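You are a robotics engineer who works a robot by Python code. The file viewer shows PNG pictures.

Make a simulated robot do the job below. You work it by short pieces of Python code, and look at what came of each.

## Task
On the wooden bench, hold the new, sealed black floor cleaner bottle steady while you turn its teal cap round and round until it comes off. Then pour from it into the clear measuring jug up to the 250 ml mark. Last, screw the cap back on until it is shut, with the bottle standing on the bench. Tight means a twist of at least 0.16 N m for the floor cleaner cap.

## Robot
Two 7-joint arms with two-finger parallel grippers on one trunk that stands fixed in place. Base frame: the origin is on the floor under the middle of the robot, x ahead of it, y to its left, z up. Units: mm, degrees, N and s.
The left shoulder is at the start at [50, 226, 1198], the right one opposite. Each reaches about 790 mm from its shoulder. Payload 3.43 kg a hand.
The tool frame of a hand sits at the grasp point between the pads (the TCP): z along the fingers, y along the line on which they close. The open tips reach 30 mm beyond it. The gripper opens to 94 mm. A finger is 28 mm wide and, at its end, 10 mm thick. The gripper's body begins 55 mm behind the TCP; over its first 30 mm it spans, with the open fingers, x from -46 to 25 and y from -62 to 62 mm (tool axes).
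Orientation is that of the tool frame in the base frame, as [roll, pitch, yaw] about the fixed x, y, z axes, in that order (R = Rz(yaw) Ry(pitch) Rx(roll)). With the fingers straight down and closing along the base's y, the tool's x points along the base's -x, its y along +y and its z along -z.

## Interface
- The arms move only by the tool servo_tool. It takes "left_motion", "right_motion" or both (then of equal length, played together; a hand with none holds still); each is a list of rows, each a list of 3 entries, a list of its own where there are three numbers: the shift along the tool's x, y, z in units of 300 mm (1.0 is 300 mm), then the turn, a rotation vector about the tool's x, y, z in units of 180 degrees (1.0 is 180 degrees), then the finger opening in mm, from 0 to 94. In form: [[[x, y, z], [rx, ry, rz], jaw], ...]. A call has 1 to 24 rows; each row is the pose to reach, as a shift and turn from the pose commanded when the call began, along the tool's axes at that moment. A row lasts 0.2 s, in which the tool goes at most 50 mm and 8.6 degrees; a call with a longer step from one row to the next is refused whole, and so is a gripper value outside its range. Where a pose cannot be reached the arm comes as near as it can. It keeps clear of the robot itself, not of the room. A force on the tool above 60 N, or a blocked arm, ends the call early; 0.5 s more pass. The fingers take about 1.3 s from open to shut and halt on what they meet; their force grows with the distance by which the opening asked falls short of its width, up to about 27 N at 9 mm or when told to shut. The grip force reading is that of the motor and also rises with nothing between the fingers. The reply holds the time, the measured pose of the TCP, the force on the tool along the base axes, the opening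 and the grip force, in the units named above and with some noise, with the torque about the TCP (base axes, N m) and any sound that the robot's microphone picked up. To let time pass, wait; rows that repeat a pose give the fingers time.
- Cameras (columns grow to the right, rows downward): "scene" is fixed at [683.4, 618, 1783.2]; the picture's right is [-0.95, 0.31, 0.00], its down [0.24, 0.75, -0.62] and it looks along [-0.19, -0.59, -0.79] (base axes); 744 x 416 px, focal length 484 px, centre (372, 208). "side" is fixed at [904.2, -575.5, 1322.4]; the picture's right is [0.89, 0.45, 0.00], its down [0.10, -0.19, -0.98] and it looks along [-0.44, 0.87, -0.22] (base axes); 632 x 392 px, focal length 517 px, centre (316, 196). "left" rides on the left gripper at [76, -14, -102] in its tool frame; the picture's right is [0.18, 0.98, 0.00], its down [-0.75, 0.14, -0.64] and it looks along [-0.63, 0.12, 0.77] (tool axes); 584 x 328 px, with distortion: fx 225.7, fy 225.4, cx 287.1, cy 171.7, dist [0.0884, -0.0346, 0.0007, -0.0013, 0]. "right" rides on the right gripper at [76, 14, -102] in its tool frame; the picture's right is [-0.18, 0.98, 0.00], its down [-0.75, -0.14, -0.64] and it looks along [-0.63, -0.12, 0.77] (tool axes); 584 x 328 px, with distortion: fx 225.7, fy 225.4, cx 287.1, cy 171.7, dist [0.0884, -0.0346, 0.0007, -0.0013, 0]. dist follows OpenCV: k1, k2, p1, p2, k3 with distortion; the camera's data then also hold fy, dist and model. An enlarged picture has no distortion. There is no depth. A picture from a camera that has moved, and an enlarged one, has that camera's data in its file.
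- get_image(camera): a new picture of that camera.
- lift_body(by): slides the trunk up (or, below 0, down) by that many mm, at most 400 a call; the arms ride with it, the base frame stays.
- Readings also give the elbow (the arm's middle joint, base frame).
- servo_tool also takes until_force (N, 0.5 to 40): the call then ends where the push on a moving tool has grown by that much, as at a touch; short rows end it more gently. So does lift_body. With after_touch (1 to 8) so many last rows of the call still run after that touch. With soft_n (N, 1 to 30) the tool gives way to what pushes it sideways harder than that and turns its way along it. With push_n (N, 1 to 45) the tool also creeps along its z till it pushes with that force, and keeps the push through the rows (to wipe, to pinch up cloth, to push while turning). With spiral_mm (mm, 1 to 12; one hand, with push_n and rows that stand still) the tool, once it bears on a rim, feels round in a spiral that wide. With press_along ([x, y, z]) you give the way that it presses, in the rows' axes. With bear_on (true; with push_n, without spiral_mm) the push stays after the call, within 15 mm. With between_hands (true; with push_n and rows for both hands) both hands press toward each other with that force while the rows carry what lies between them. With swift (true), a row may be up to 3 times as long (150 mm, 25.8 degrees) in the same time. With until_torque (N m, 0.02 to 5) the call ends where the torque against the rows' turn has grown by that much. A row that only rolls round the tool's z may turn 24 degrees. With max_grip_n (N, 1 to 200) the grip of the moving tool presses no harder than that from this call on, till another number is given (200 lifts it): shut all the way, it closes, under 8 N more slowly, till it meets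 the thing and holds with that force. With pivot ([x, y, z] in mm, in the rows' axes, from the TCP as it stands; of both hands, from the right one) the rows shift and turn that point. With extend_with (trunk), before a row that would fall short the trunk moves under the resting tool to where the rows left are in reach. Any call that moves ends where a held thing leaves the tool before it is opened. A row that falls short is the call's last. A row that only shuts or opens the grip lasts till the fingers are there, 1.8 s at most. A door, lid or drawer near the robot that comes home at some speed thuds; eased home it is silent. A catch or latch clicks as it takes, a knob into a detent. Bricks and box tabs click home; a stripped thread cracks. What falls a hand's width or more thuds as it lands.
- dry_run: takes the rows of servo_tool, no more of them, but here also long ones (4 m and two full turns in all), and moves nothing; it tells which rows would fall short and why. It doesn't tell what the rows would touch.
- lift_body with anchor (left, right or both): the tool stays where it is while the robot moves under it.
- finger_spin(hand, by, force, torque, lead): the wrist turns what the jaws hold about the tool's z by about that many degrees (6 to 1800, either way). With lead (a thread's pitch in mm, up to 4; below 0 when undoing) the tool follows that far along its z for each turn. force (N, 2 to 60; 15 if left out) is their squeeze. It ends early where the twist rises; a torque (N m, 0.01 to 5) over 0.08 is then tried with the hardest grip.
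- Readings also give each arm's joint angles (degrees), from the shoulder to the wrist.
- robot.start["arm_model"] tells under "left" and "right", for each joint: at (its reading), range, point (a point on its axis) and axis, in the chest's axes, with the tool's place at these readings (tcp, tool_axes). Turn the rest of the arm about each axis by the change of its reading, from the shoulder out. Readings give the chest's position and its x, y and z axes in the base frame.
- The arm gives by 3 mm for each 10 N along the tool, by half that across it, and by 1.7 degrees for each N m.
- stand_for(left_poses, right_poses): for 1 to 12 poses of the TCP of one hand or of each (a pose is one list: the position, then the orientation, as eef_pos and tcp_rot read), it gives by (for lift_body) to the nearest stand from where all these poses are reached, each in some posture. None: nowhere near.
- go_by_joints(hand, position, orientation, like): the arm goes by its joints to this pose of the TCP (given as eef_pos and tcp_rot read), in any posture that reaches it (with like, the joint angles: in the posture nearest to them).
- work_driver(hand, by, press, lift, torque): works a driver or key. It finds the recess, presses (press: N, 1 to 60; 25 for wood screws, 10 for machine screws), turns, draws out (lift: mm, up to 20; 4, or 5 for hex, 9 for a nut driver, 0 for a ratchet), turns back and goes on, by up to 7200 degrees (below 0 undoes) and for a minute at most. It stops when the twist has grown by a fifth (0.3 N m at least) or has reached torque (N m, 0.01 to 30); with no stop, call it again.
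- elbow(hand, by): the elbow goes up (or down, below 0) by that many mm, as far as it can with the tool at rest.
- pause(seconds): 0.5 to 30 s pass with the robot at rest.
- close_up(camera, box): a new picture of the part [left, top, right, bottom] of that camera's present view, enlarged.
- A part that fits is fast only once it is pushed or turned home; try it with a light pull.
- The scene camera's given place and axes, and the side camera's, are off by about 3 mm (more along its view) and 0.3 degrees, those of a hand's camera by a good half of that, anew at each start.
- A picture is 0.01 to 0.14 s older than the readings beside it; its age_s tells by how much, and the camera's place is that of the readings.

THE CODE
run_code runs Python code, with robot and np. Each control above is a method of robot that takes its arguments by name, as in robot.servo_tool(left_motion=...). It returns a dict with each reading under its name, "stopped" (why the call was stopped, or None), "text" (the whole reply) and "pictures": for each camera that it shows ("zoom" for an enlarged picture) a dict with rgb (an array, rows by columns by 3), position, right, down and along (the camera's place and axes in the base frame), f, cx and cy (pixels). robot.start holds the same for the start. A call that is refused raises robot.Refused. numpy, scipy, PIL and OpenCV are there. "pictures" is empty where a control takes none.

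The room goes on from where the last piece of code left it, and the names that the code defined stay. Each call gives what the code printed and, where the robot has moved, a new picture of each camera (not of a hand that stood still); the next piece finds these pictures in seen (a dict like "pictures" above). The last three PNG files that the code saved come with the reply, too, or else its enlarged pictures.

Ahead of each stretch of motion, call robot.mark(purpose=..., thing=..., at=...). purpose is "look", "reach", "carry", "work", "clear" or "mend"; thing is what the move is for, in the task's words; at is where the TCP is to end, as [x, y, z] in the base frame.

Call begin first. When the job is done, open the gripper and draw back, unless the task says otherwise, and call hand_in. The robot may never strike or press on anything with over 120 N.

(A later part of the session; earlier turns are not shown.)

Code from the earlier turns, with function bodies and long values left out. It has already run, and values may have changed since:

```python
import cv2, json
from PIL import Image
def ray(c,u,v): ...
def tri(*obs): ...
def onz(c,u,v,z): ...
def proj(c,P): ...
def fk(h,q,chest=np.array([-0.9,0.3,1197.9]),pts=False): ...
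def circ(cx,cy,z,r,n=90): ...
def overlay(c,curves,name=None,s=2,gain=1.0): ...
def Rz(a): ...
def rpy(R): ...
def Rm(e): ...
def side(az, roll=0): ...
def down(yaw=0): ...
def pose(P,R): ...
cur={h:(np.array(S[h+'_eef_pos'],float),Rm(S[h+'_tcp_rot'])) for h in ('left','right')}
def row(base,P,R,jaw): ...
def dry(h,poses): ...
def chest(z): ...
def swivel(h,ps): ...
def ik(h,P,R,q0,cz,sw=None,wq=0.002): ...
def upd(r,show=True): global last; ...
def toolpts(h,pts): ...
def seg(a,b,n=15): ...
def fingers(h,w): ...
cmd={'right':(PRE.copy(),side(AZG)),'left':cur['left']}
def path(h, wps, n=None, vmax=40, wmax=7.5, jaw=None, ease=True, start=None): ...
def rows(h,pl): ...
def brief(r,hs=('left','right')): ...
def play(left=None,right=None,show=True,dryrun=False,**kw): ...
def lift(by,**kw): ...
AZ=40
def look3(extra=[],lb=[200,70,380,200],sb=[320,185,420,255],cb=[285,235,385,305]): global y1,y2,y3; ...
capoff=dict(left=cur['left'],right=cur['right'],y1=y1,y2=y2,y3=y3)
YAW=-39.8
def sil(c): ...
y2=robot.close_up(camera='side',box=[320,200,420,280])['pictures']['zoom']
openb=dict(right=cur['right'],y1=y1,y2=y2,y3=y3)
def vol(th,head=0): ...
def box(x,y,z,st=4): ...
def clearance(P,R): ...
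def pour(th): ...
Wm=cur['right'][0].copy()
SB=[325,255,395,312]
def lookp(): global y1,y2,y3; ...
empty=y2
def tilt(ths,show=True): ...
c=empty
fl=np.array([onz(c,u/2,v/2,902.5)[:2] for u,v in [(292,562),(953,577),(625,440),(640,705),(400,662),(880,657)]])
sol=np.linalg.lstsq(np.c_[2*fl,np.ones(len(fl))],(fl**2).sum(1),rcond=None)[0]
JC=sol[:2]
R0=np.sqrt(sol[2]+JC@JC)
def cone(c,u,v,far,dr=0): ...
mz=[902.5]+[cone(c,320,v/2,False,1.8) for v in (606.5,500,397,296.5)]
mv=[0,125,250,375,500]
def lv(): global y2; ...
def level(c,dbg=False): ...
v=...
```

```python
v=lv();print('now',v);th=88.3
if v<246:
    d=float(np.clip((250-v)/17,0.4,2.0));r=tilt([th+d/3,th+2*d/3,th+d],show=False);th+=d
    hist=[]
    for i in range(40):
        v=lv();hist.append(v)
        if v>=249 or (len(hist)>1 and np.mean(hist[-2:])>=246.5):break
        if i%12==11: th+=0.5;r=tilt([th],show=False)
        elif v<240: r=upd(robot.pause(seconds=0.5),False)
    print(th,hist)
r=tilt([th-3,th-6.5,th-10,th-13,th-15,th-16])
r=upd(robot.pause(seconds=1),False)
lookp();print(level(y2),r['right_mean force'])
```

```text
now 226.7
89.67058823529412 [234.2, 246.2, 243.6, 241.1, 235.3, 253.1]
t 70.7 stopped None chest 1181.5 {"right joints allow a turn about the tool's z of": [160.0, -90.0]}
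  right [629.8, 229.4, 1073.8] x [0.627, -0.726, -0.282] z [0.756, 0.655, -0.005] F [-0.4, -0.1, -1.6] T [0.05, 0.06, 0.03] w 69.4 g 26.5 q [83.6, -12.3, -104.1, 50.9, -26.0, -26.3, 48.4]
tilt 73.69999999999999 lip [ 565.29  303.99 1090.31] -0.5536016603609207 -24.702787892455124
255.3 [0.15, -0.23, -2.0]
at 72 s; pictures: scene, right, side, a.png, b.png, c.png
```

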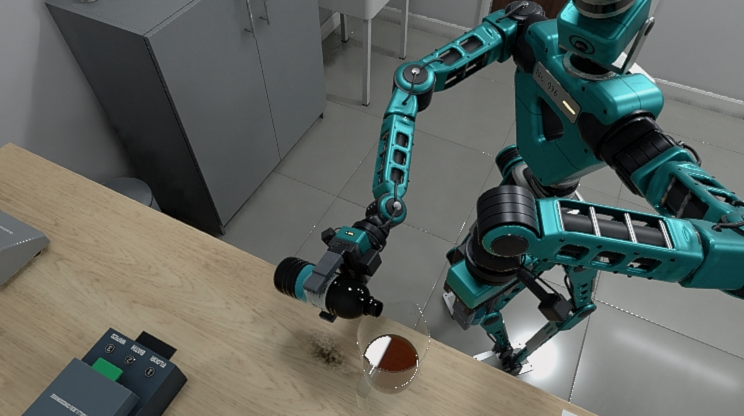

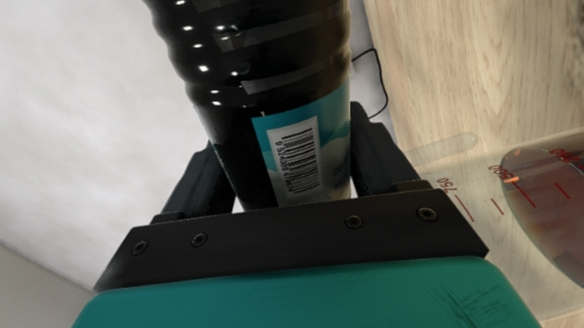

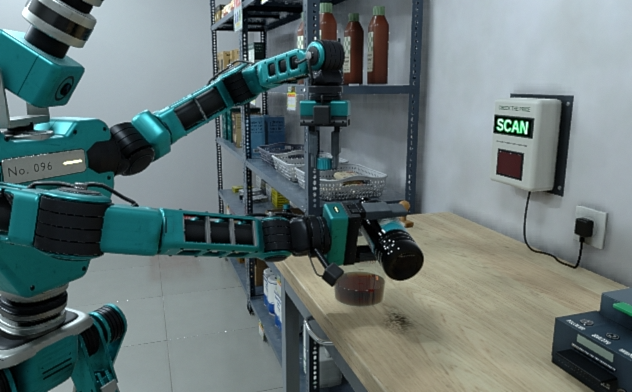

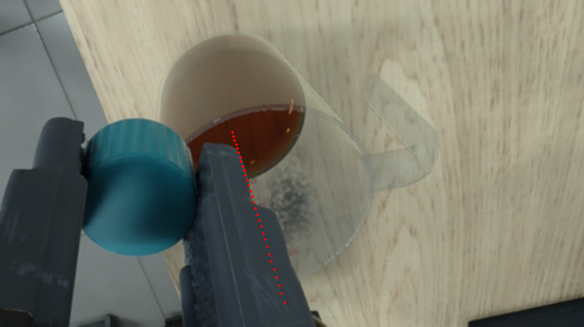

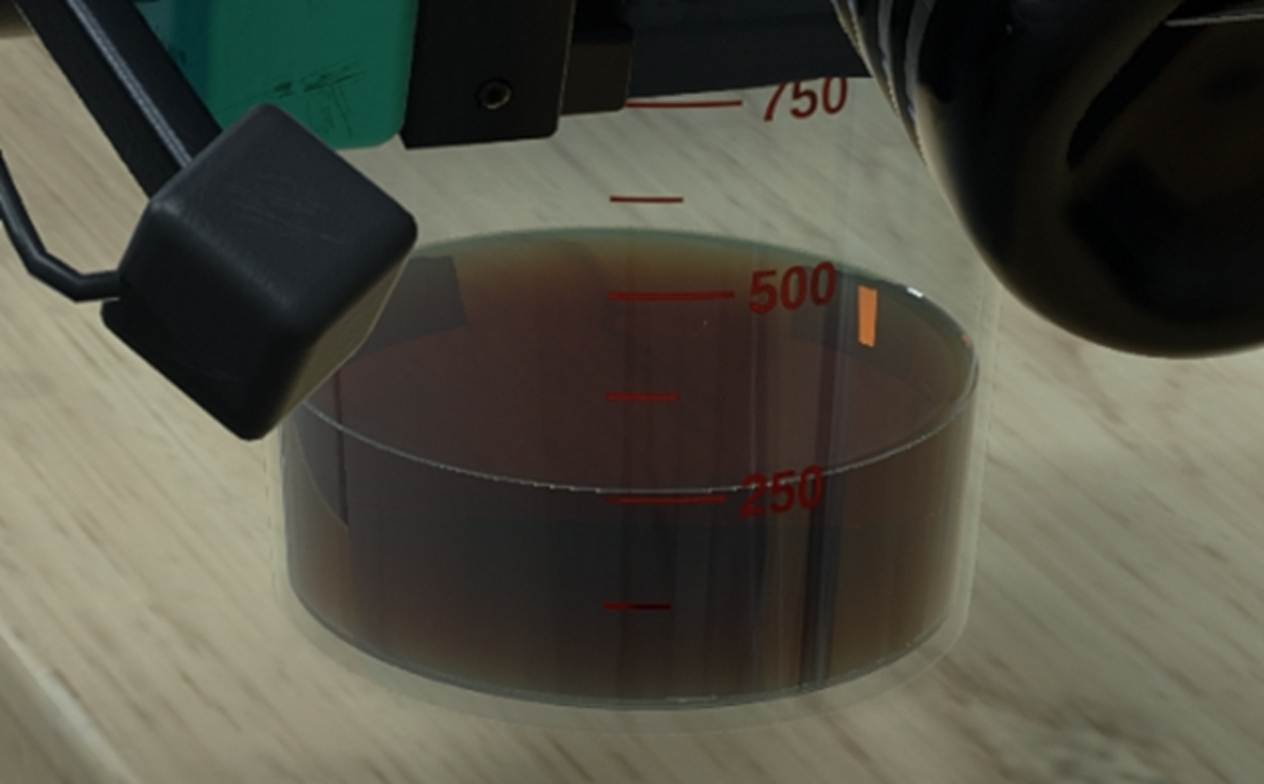

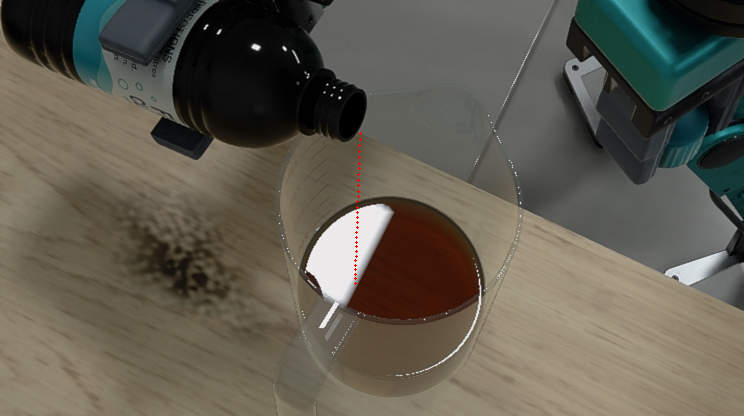

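```python
robot.mark(purpose='carry',thing='floor cleaner bottle',at=Wm.tolist())
wp=[pour(65),pour(55),pour(48),pour(40),((Wm+pour(40)[0])/2+[4,0,12],side(40.5,18)),(Wm+[0,0,14],side(AZ,1)),(Wm+[0,0,7],side(AZ,0))]
pl=path('right',wp,vmax=14,wmax=7)
print(len(pl),min(clearance(P,R)[0] for P,R,j in pl))
t=play(right=pl,dryrun=True);print(t)
if 'every row' in t:
    r=play(right=pl)
    cmd['right']=(cur['right'][0].copy(),cmd['right'][1])
    z0=cur['right'][0][2]
    r=play(right=[(np.array([Wm[0],Wm[1],z]),side(AZ),0) for z in np.linspace(z0,996.5,6)[1:]],until_force=5)
    y2=robot.close_up(camera='side',box=[320,200,420,280])['pictures']['zoom']
    y3=robot.close_up(camera='scene',box=[285,245,385,315])['pictures']['zoom']
    def cmpimg(a,b,name):
        g=lambda c:(255*(cv2.cvtColor(c['rgb'],cv2.COLOR_RGB2GRAY)/255.)**0.5).astype(np.uint8)
        Image.fromarray(cv2.resize(np.dstack([g(a),g(b),g(b)]),None,fx=2,fy=2)).save(name)
    cmpimg(openb['y2'],y2,'b.png');cmpimg(openb['y3'],y3,'c.png')
    print(openb['right'][0],cur['right'][0])
```

```text
16 11.032883260344152
every row is in reach
t 75.4 stopped None chest 1178.8 {"right joints allow a turn about the tool's z of": [130.0, -330.0]}
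  right [613.6, 200.9, 1006.3] x [-0.001, -0.005, -1.0] z [0.766, 0.643, -0.004] F [-0.5, -0.1, -1.4] T [-0.01, -0.01, -0.01] w 69.4 g 25.9 q [58.0, -7.2, -72.5, 57.3, -39.8, -19.8, 91.8]
t 76.7 stopped None chest 1178.8 {"right joints allow a turn about the tool's z of": [140.0, -330.0]}
  right [613.6, 200.3, 999.6] x [-0.001, -0.005, -1.0] z [0.768, 0.64, -0.004] F [0.2, 0.2, -1.4] T [-0.04, 0.02, 0.02] w 69.4 g 26.0 q [56.4, -8.0, -71.0, 55.8, -43.5, -18.6, 93.1]
[614.9 201.  998.1] [613.6 200.3 999.6]
at 77 s; pictures: scene, right, side, b.png, c.png
```

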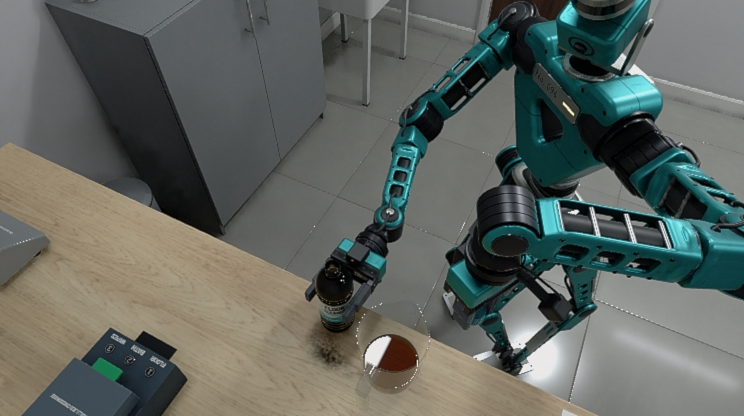

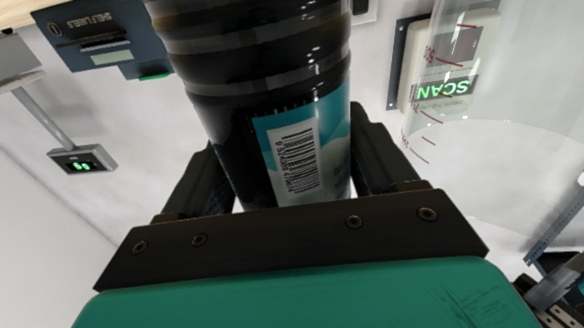

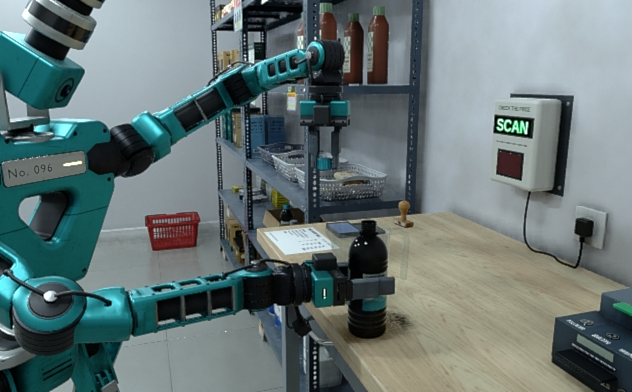

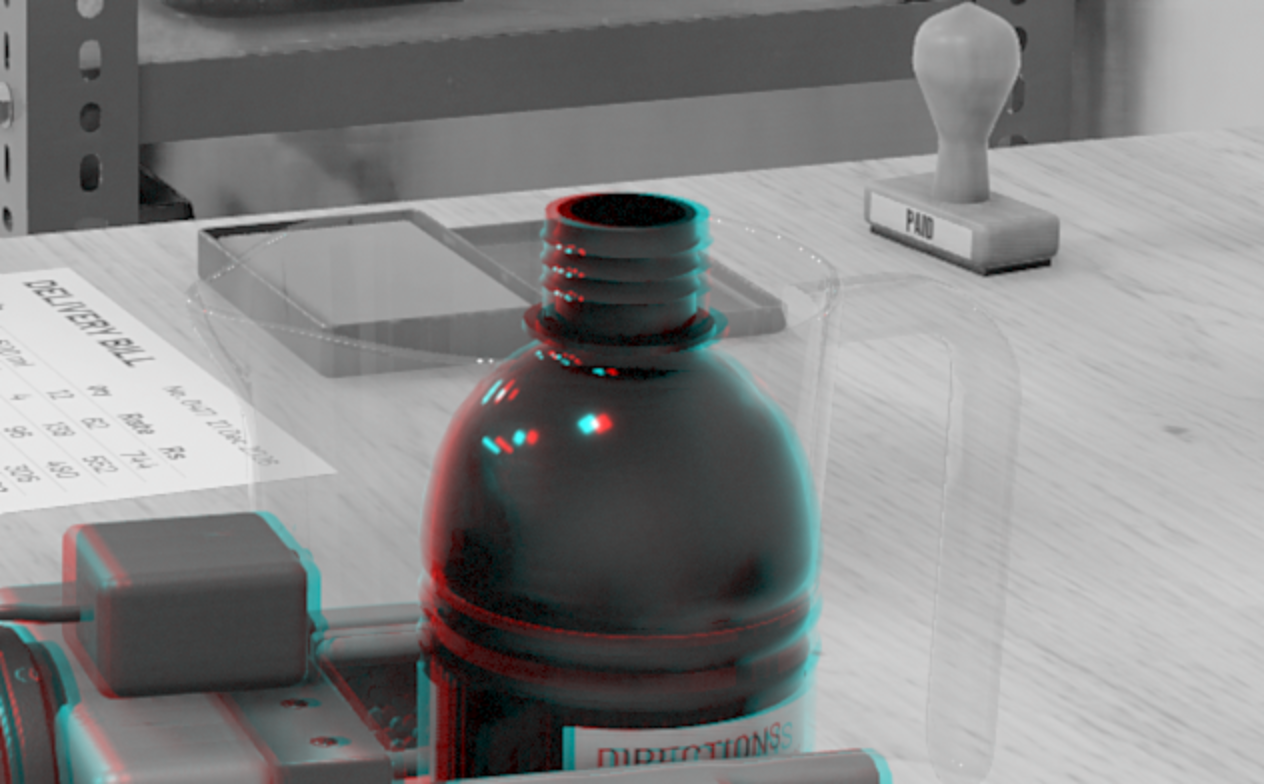

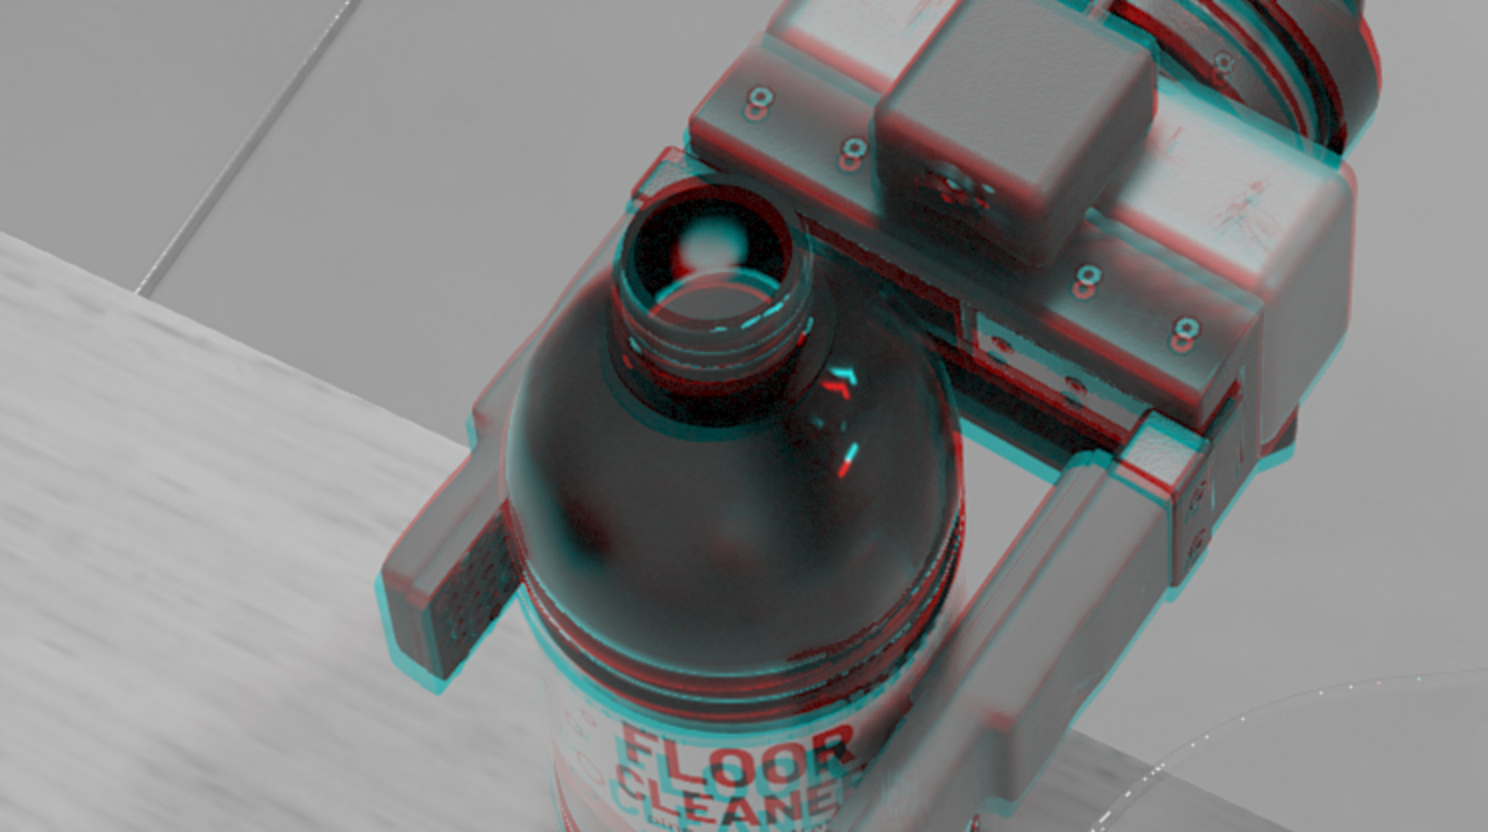

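```python
H=capoff['left'][0]+[-1.5,-1.8,15]
robot.mark(purpose='carry',thing='teal cap',at=(H-[0,0,20]).tolist())
cmd['left']=cur['left']
pll=path('left',[(H+[-30,30,30],down(YAW-5)),(H+[-1,1,10],down(YAW)),(H,down(YAW))],jaw=0,n=12)
P,R=cmd['right']
plr=[(P-[0,0,min(2.2,0.75*(i+1))],R,0) for i in range(12)]
t=play(left=pll,right=plr,dryrun=True);print(t)
if 'every row' in t: r=play(left=pll,right=plr)
look3([])
```

```text
every row is in reach
t 79.5 stopped None chest 1178.8 {"left joints allow a turn about the tool's z of": [330.0, -20.0], "right joints allow a turn about the tool's z of": [140.0, -330.0]}
  left [610.9, 197.4, 1136.7] x [-0.765, 0.644, 0.003] z [-0.002, 0.004, -1.0] F [0.5, -0.3, -0.4] T [0.0, 0.02, 0.04] w 31.5 g 20.2 q [114.1, 12.0, -122.6, 35.4, -55.1, 94.8, 157.9]
  right [613.2, 200.3, 998.1] x [-0.003, -0.004, -1.0] z [0.766, 0.643, -0.005] F [-0.2, -1.6, 2.6] T [-0.06, 0.1, 0.0] w 69.4 g 26.1 q [56.3, -8.3, -70.6, 55.3, -43.9, -18.1, 93.4]
at 80 s; pictures: scene, right, left, side, a.png, b.png, c.png
```

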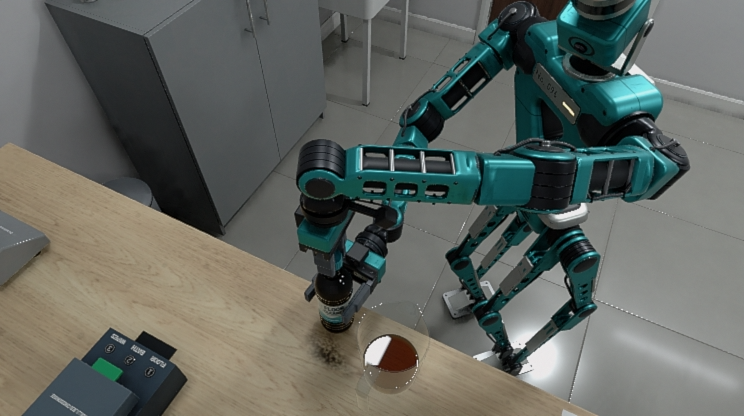

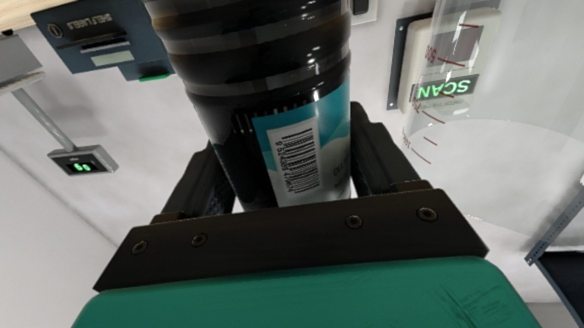

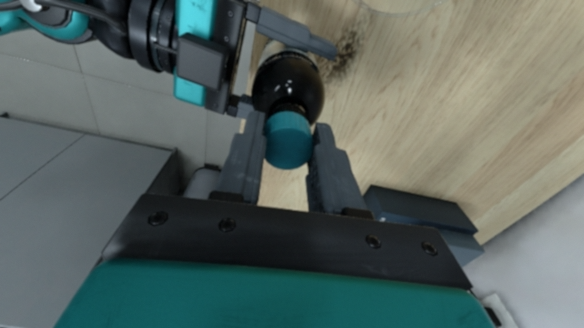

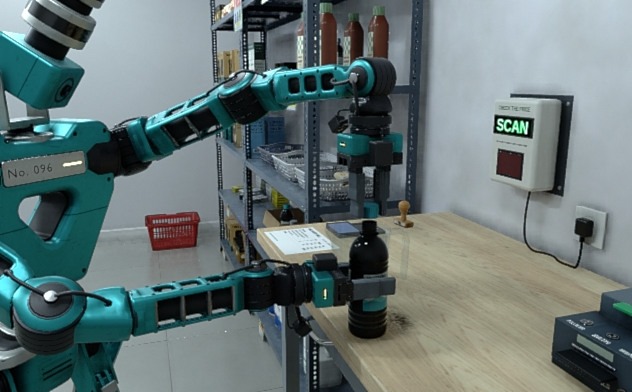

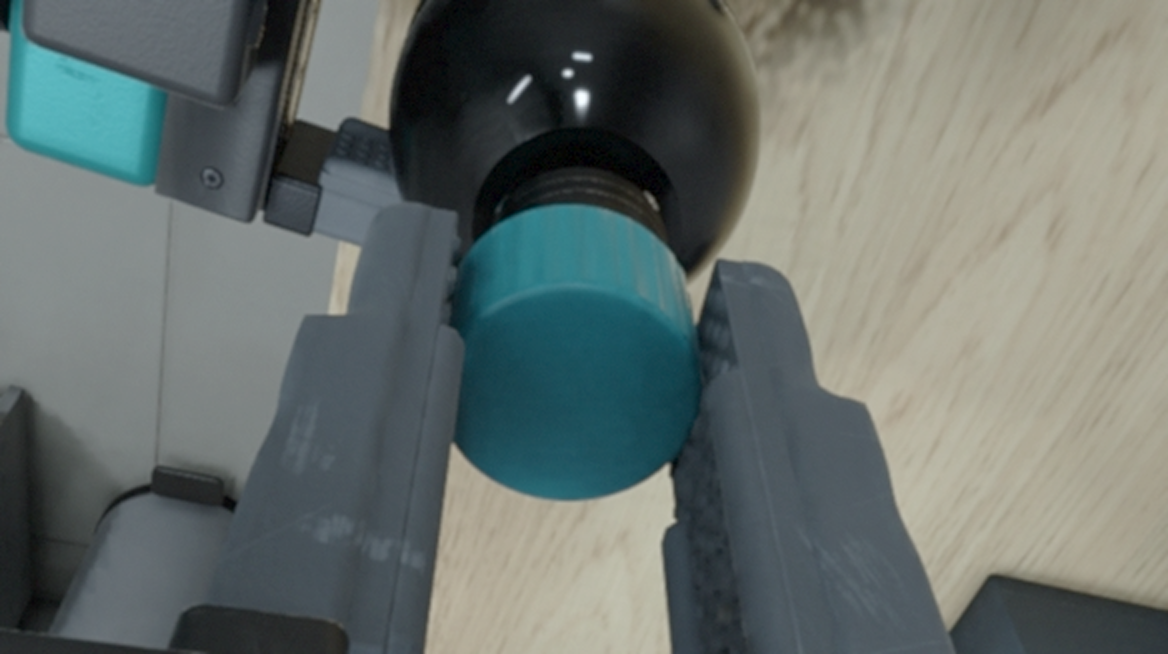

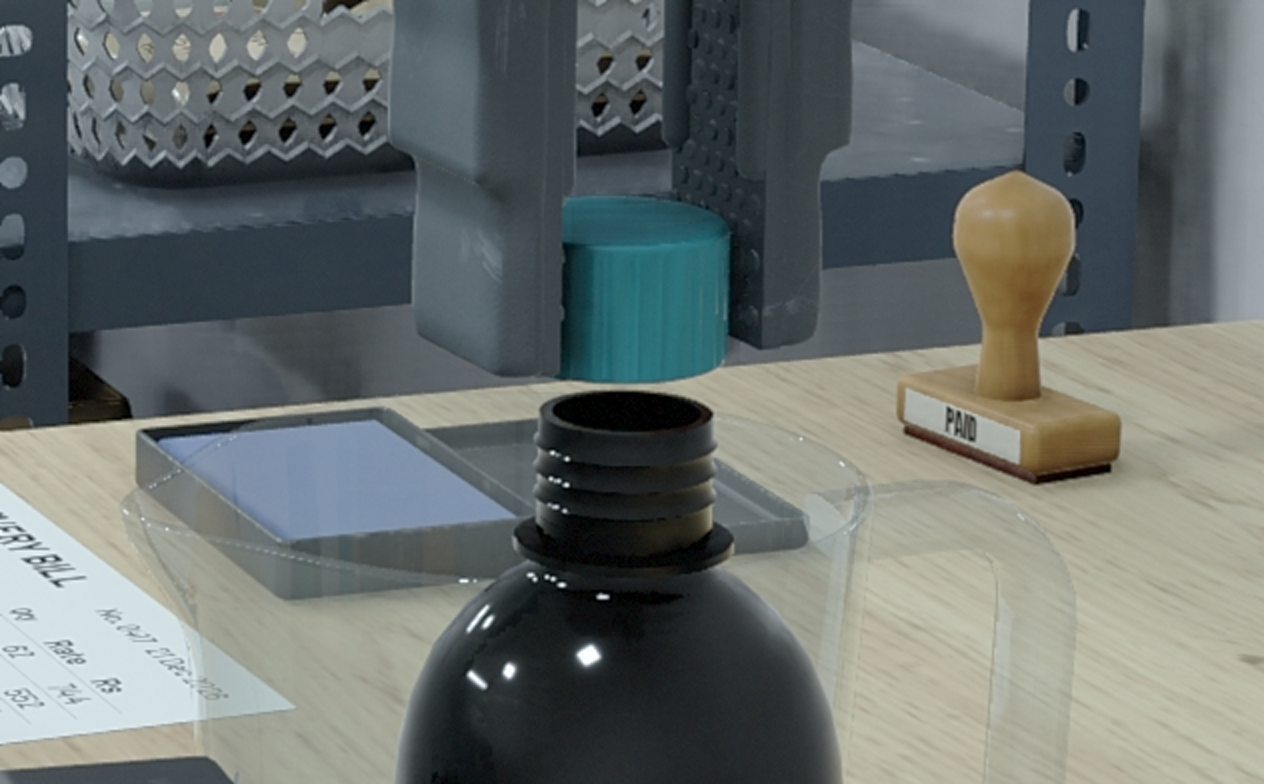

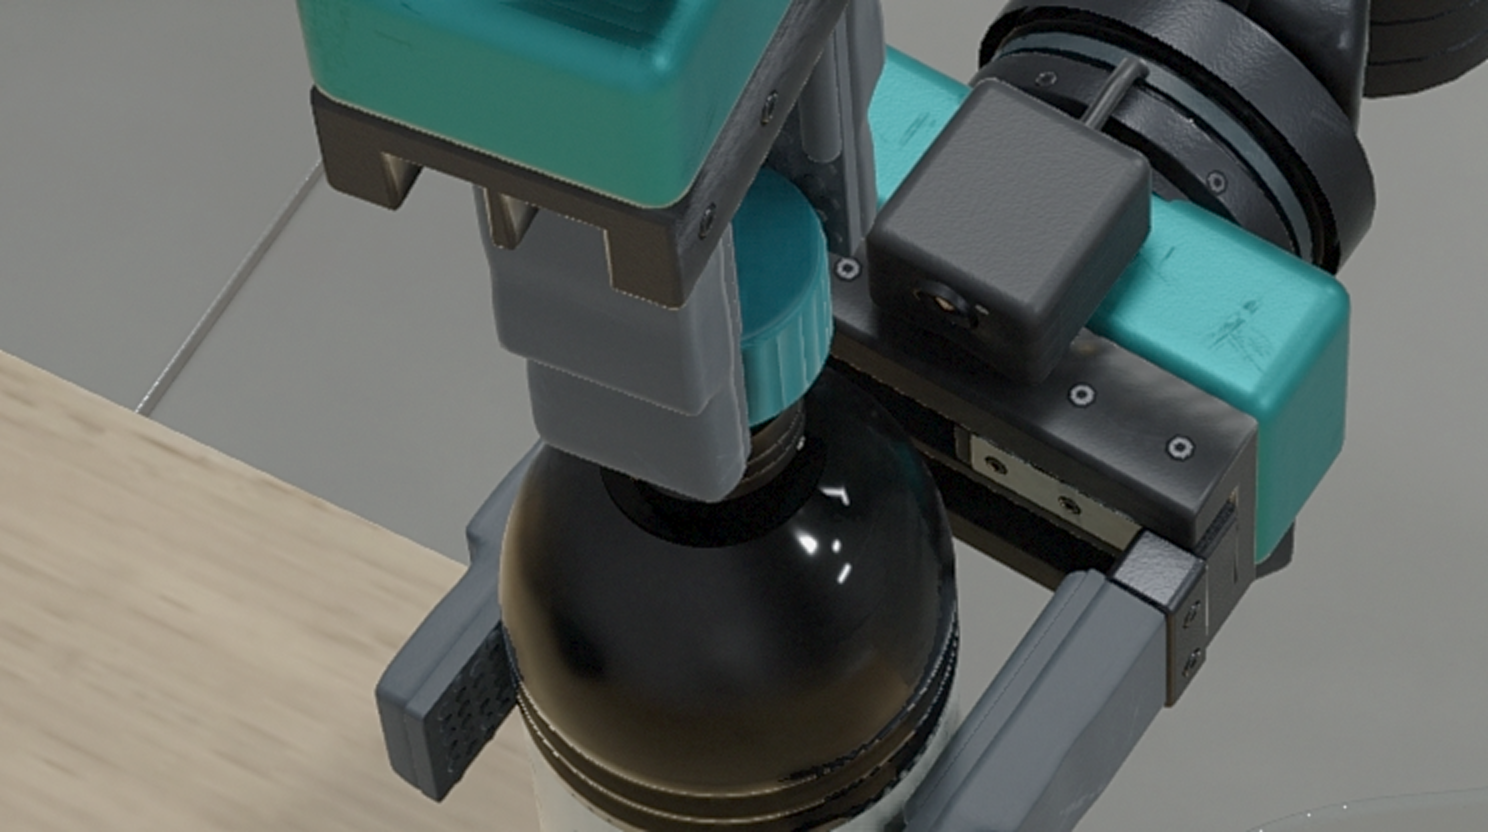

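```python
def shift(a,b,box):
    g=lambda c:cv2.cvtColor(c['rgb'],cv2.COLOR_RGB2GRAY).astype(np.float32)**0.6
    A=cv2.resize(g(a),None,fx=4,fy=4,interpolation=cv2.INTER_CUBIC);B=cv2.resize(g(b),None,fx=4,fy=4,interpolation=cv2.INTER_CUBIC)
    l,t,r_,b_=[2*v for v in box]
    m=cv2.matchTemplate(B,A[t:b_,l:r_],cv2.TM_CCOEFF_NORMED);_,s,_,p=cv2.minMaxLoc(m)
    return np.array([(p[0]-l)/4,(p[1]-t)/4]),s
def d3(P,s2,s3):
    a=proj(y2,P)[0]+s2;b=proj(y3,P)[0]+s3
    p,e=tri((y2,*a),(y3,*b));return p-P,e
s2,q2=shift(capoff['y2'],y2,[590,285,850,470]);s3,q3=shift(capoff['y3'],y3,[640,320,830,500])
dc=d3(np.array([615,201,1100.]),s2,s3);print('cap',s2,q2,s3,q3,dc)
s2,q2=shift(capoff['y2'],y2,[400,530,860,760]);s3,q3=shift(capoff['y3'],y3,[760,510,960,760])
db=d3(np.array([615,201,1060.]),s2,s3);print('bottle',s2,q2,s3,q3,db)
print(db[0]-dc[0])
```

```text
cap [ -9.5  -46.25] 0.8577401638031006 [  0.75 -40.75] 0.8905900120735168 (array([-2.1 , -3.55, 14.61]), [0.1, 0.1])
bottle [-4.5   1.75] 0.9916478991508484 [-0.25 -7.  ] 0.9404926300048828 (array([-0.59, -2.31,  0.  ]), [0.0, 0.0])
[  1.51   1.24 -14.61]
at 80 s; pictures: none, as the robot has not moved
```

```python
P=cmd['left'][0]+[1.4,1.2,0]
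pl=[(P-[0,0,d],down(YAW),0) for d in (2,5,9,13,16,18.5,20.5,22,23.5,25)]
r=play(left=pl,until_force=4)
brief(r,('right',))
look3([])
```

```text
t 81.8 stopped stopped in row 9 (left hand): the force on the tool changed by as much as was asked; the commanded pose now lies on the row's line, as far along as the tool got chest 1178.7 {"left joints allow a turn about the tool's z of": [330.0, -10.0], 'stopped in row 9 (left hand)': "the force on the tool changed by as much as was asked; the commanded pose now lies on the row's line, as far along as the tool got"}
  left [613.0, 198.2, 1117.0] x [-0.763, 0.647, 0.003] z [-0.0, 0.005, -1.0] F [0.4, -0.8, 1.1] T [-0.07, 0.01, -0.01] w 31.5 g 20.2 q [112.9, 13.2, -122.7, 38.2, -55.6, 92.1, 158.9]
t 81.8 stopped stopped in row 9 (left hand): the force on the tool changed by as much as was asked; the commanded pose now lies on the row's line, as far along as the tool got chest 1178.7 {"left joints allow a turn about the tool's z of": [330.0, -10.0], 'stopped in row 9 (left hand)': "the force on the tool changed by as much as was asked; the commanded pose now lies on the row's line, as far along as the tool got"}
  right [612.7, 200.8, 998.1] x [-0.004, -0.003, -1.0] z [0.766, 0.643, -0.005] F [0.1, 0.6, -0.1] T [0.12, 0.02, 0.04] w 69.4 g 25.7 q [56.2, -8.3, -70.6, 55.4, -43.8, -18.2, 93.3]
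at 82 s; pictures: scene, right, left, side, a.png, b.png, c.png
```

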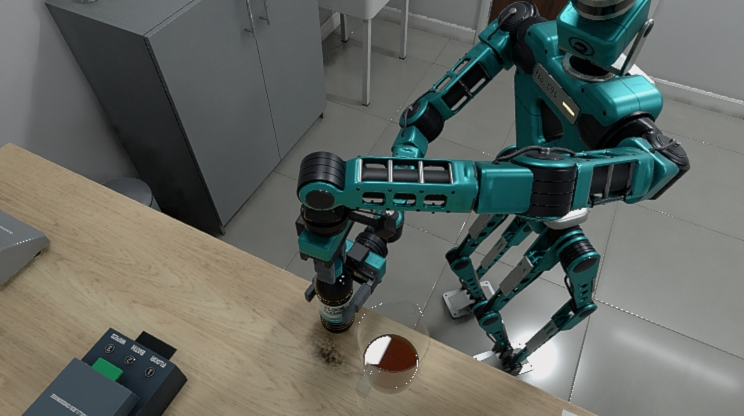

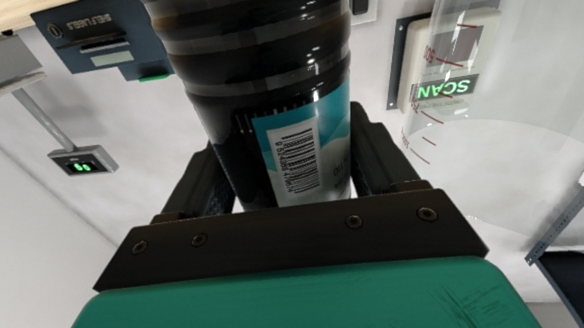

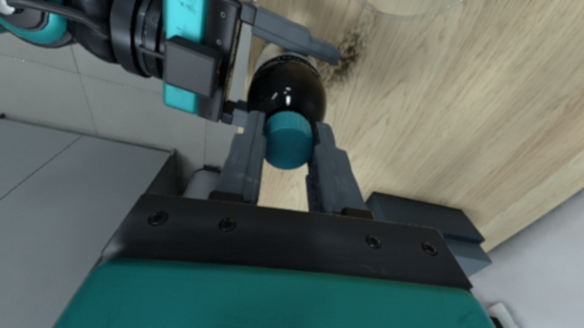

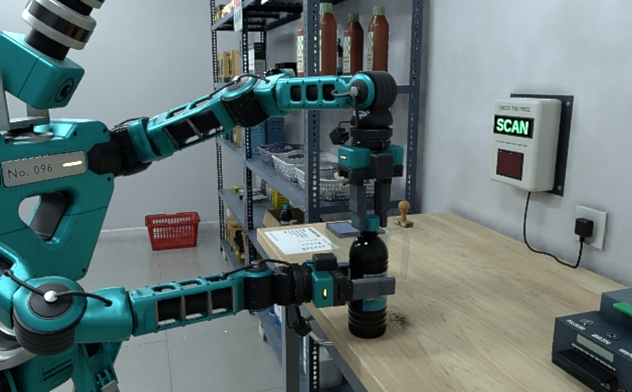

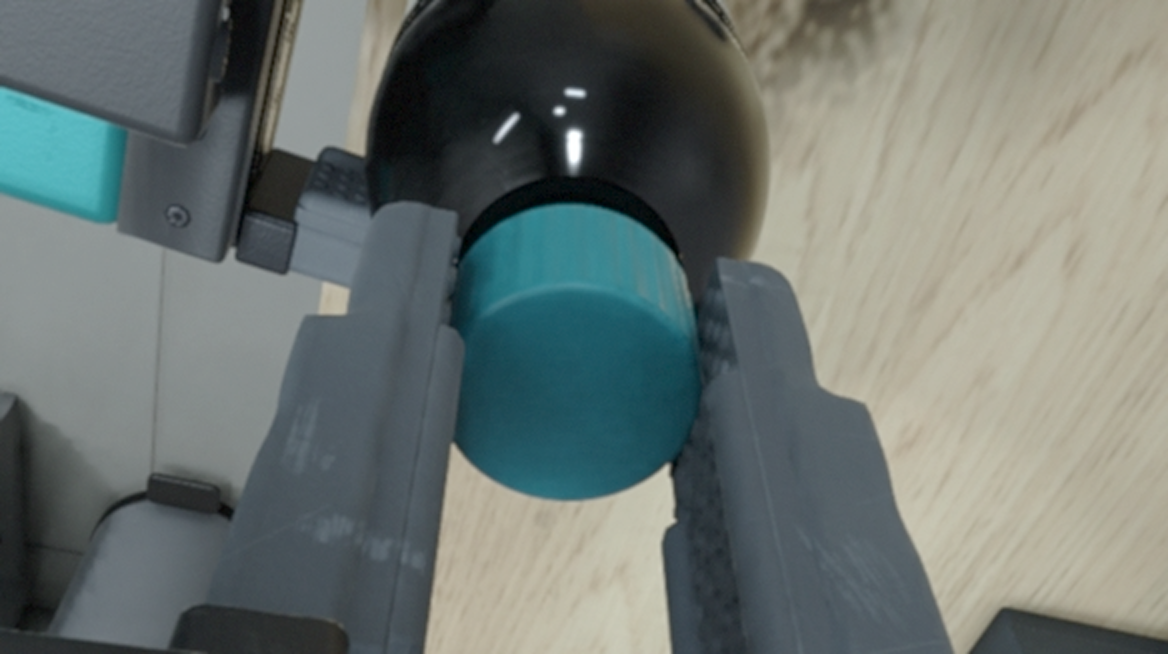

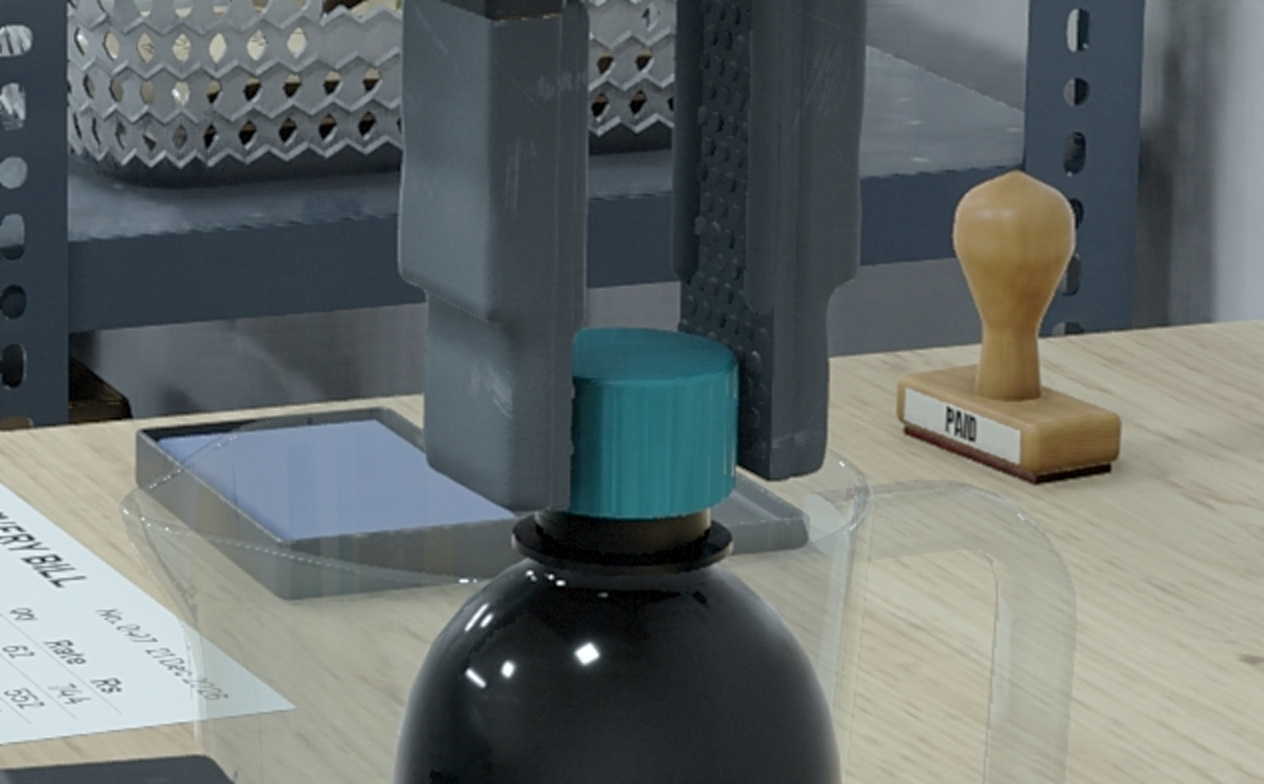

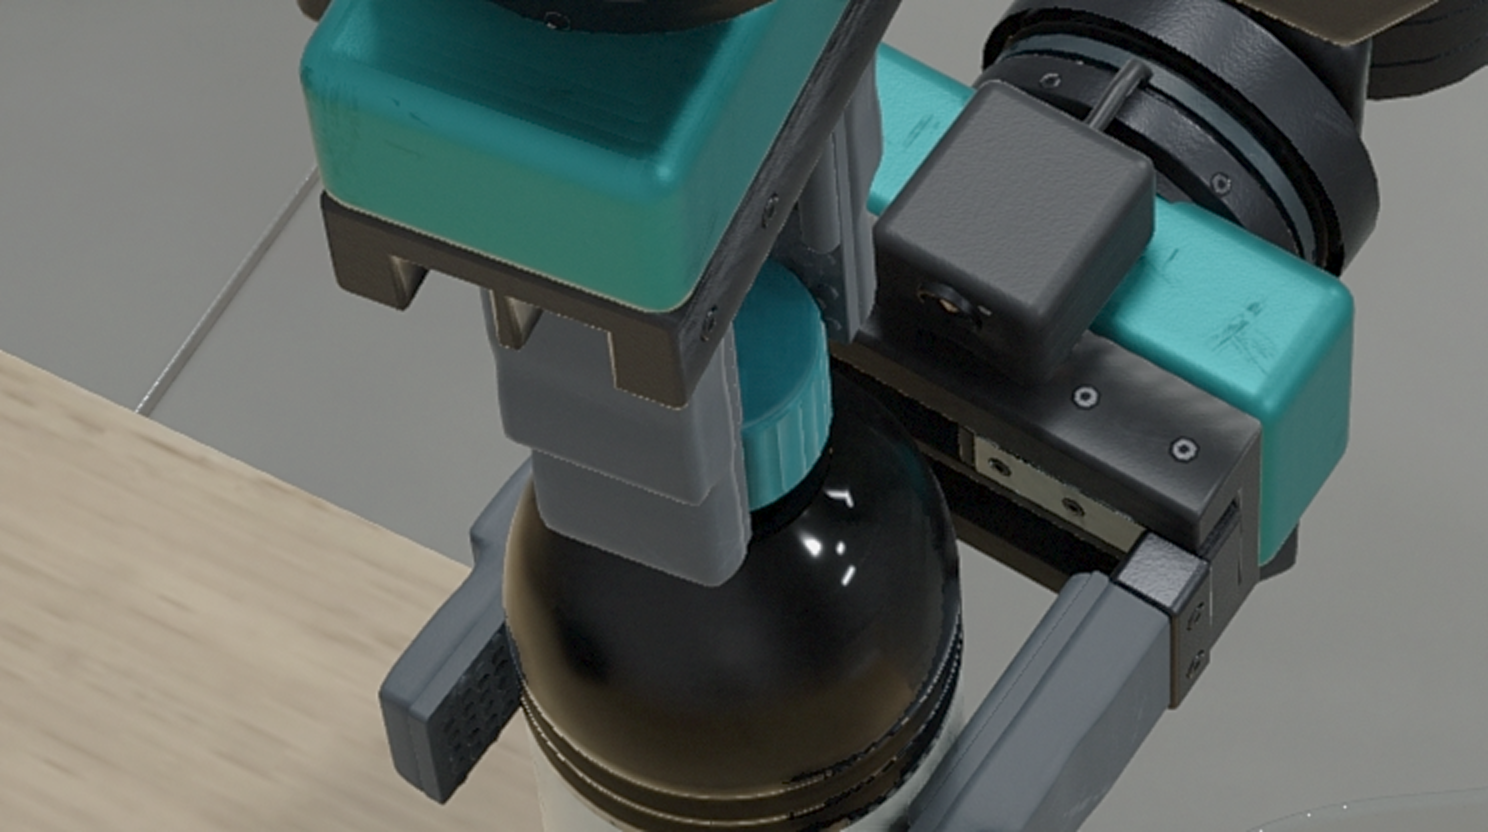

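```python
robot.mark(purpose='work',thing='teal cap',at=[613.,198.5,1112.])
angs=np.cumsum([10,18]+[23.5]*11+[14])
r=upd(robot.servo_tool(left_motion=[[[0,0,0],[0,0,float(a/180)],0] for a in angs],push_n=4,until_torque=0.25),False)
print(angs[-1]);brief(r)
look3([circ(614.2,199.4,1099.8,16.5),circ(614.2,199.4,1080.3,16.5)])
```

```text
300.5
t 85.3 stopped None chest 1178.8 {"left joints allow a turn about the tool's z of": [30.0, -310.0]}
  left [612.5, 198.9, 1111.9] x [-0.942, -0.335, 0.003] z [-0.003, -0.001, -1.0] F [-0.1, -1.2, 3.1] T [0.02, 0.06, 0.0] w 31.5 g 21.0 q [105.4, 16.1, -98.9, 38.3, -77.2, 98.9, -138.3]
  right [612.8, 200.8, 998.1] x [-0.004, -0.003, -1.0] z [0.766, 0.643, -0.005] F [-0.5, 0.9, -1.4] T [0.09, 0.07, -0.06] w 69.4 g 26.1 q [56.2, -8.3, -70.6, 55.3, -43.7, -18.3, 93.2]
at 85 s; pictures: scene, left, side, a.png, b.png, c.png
```

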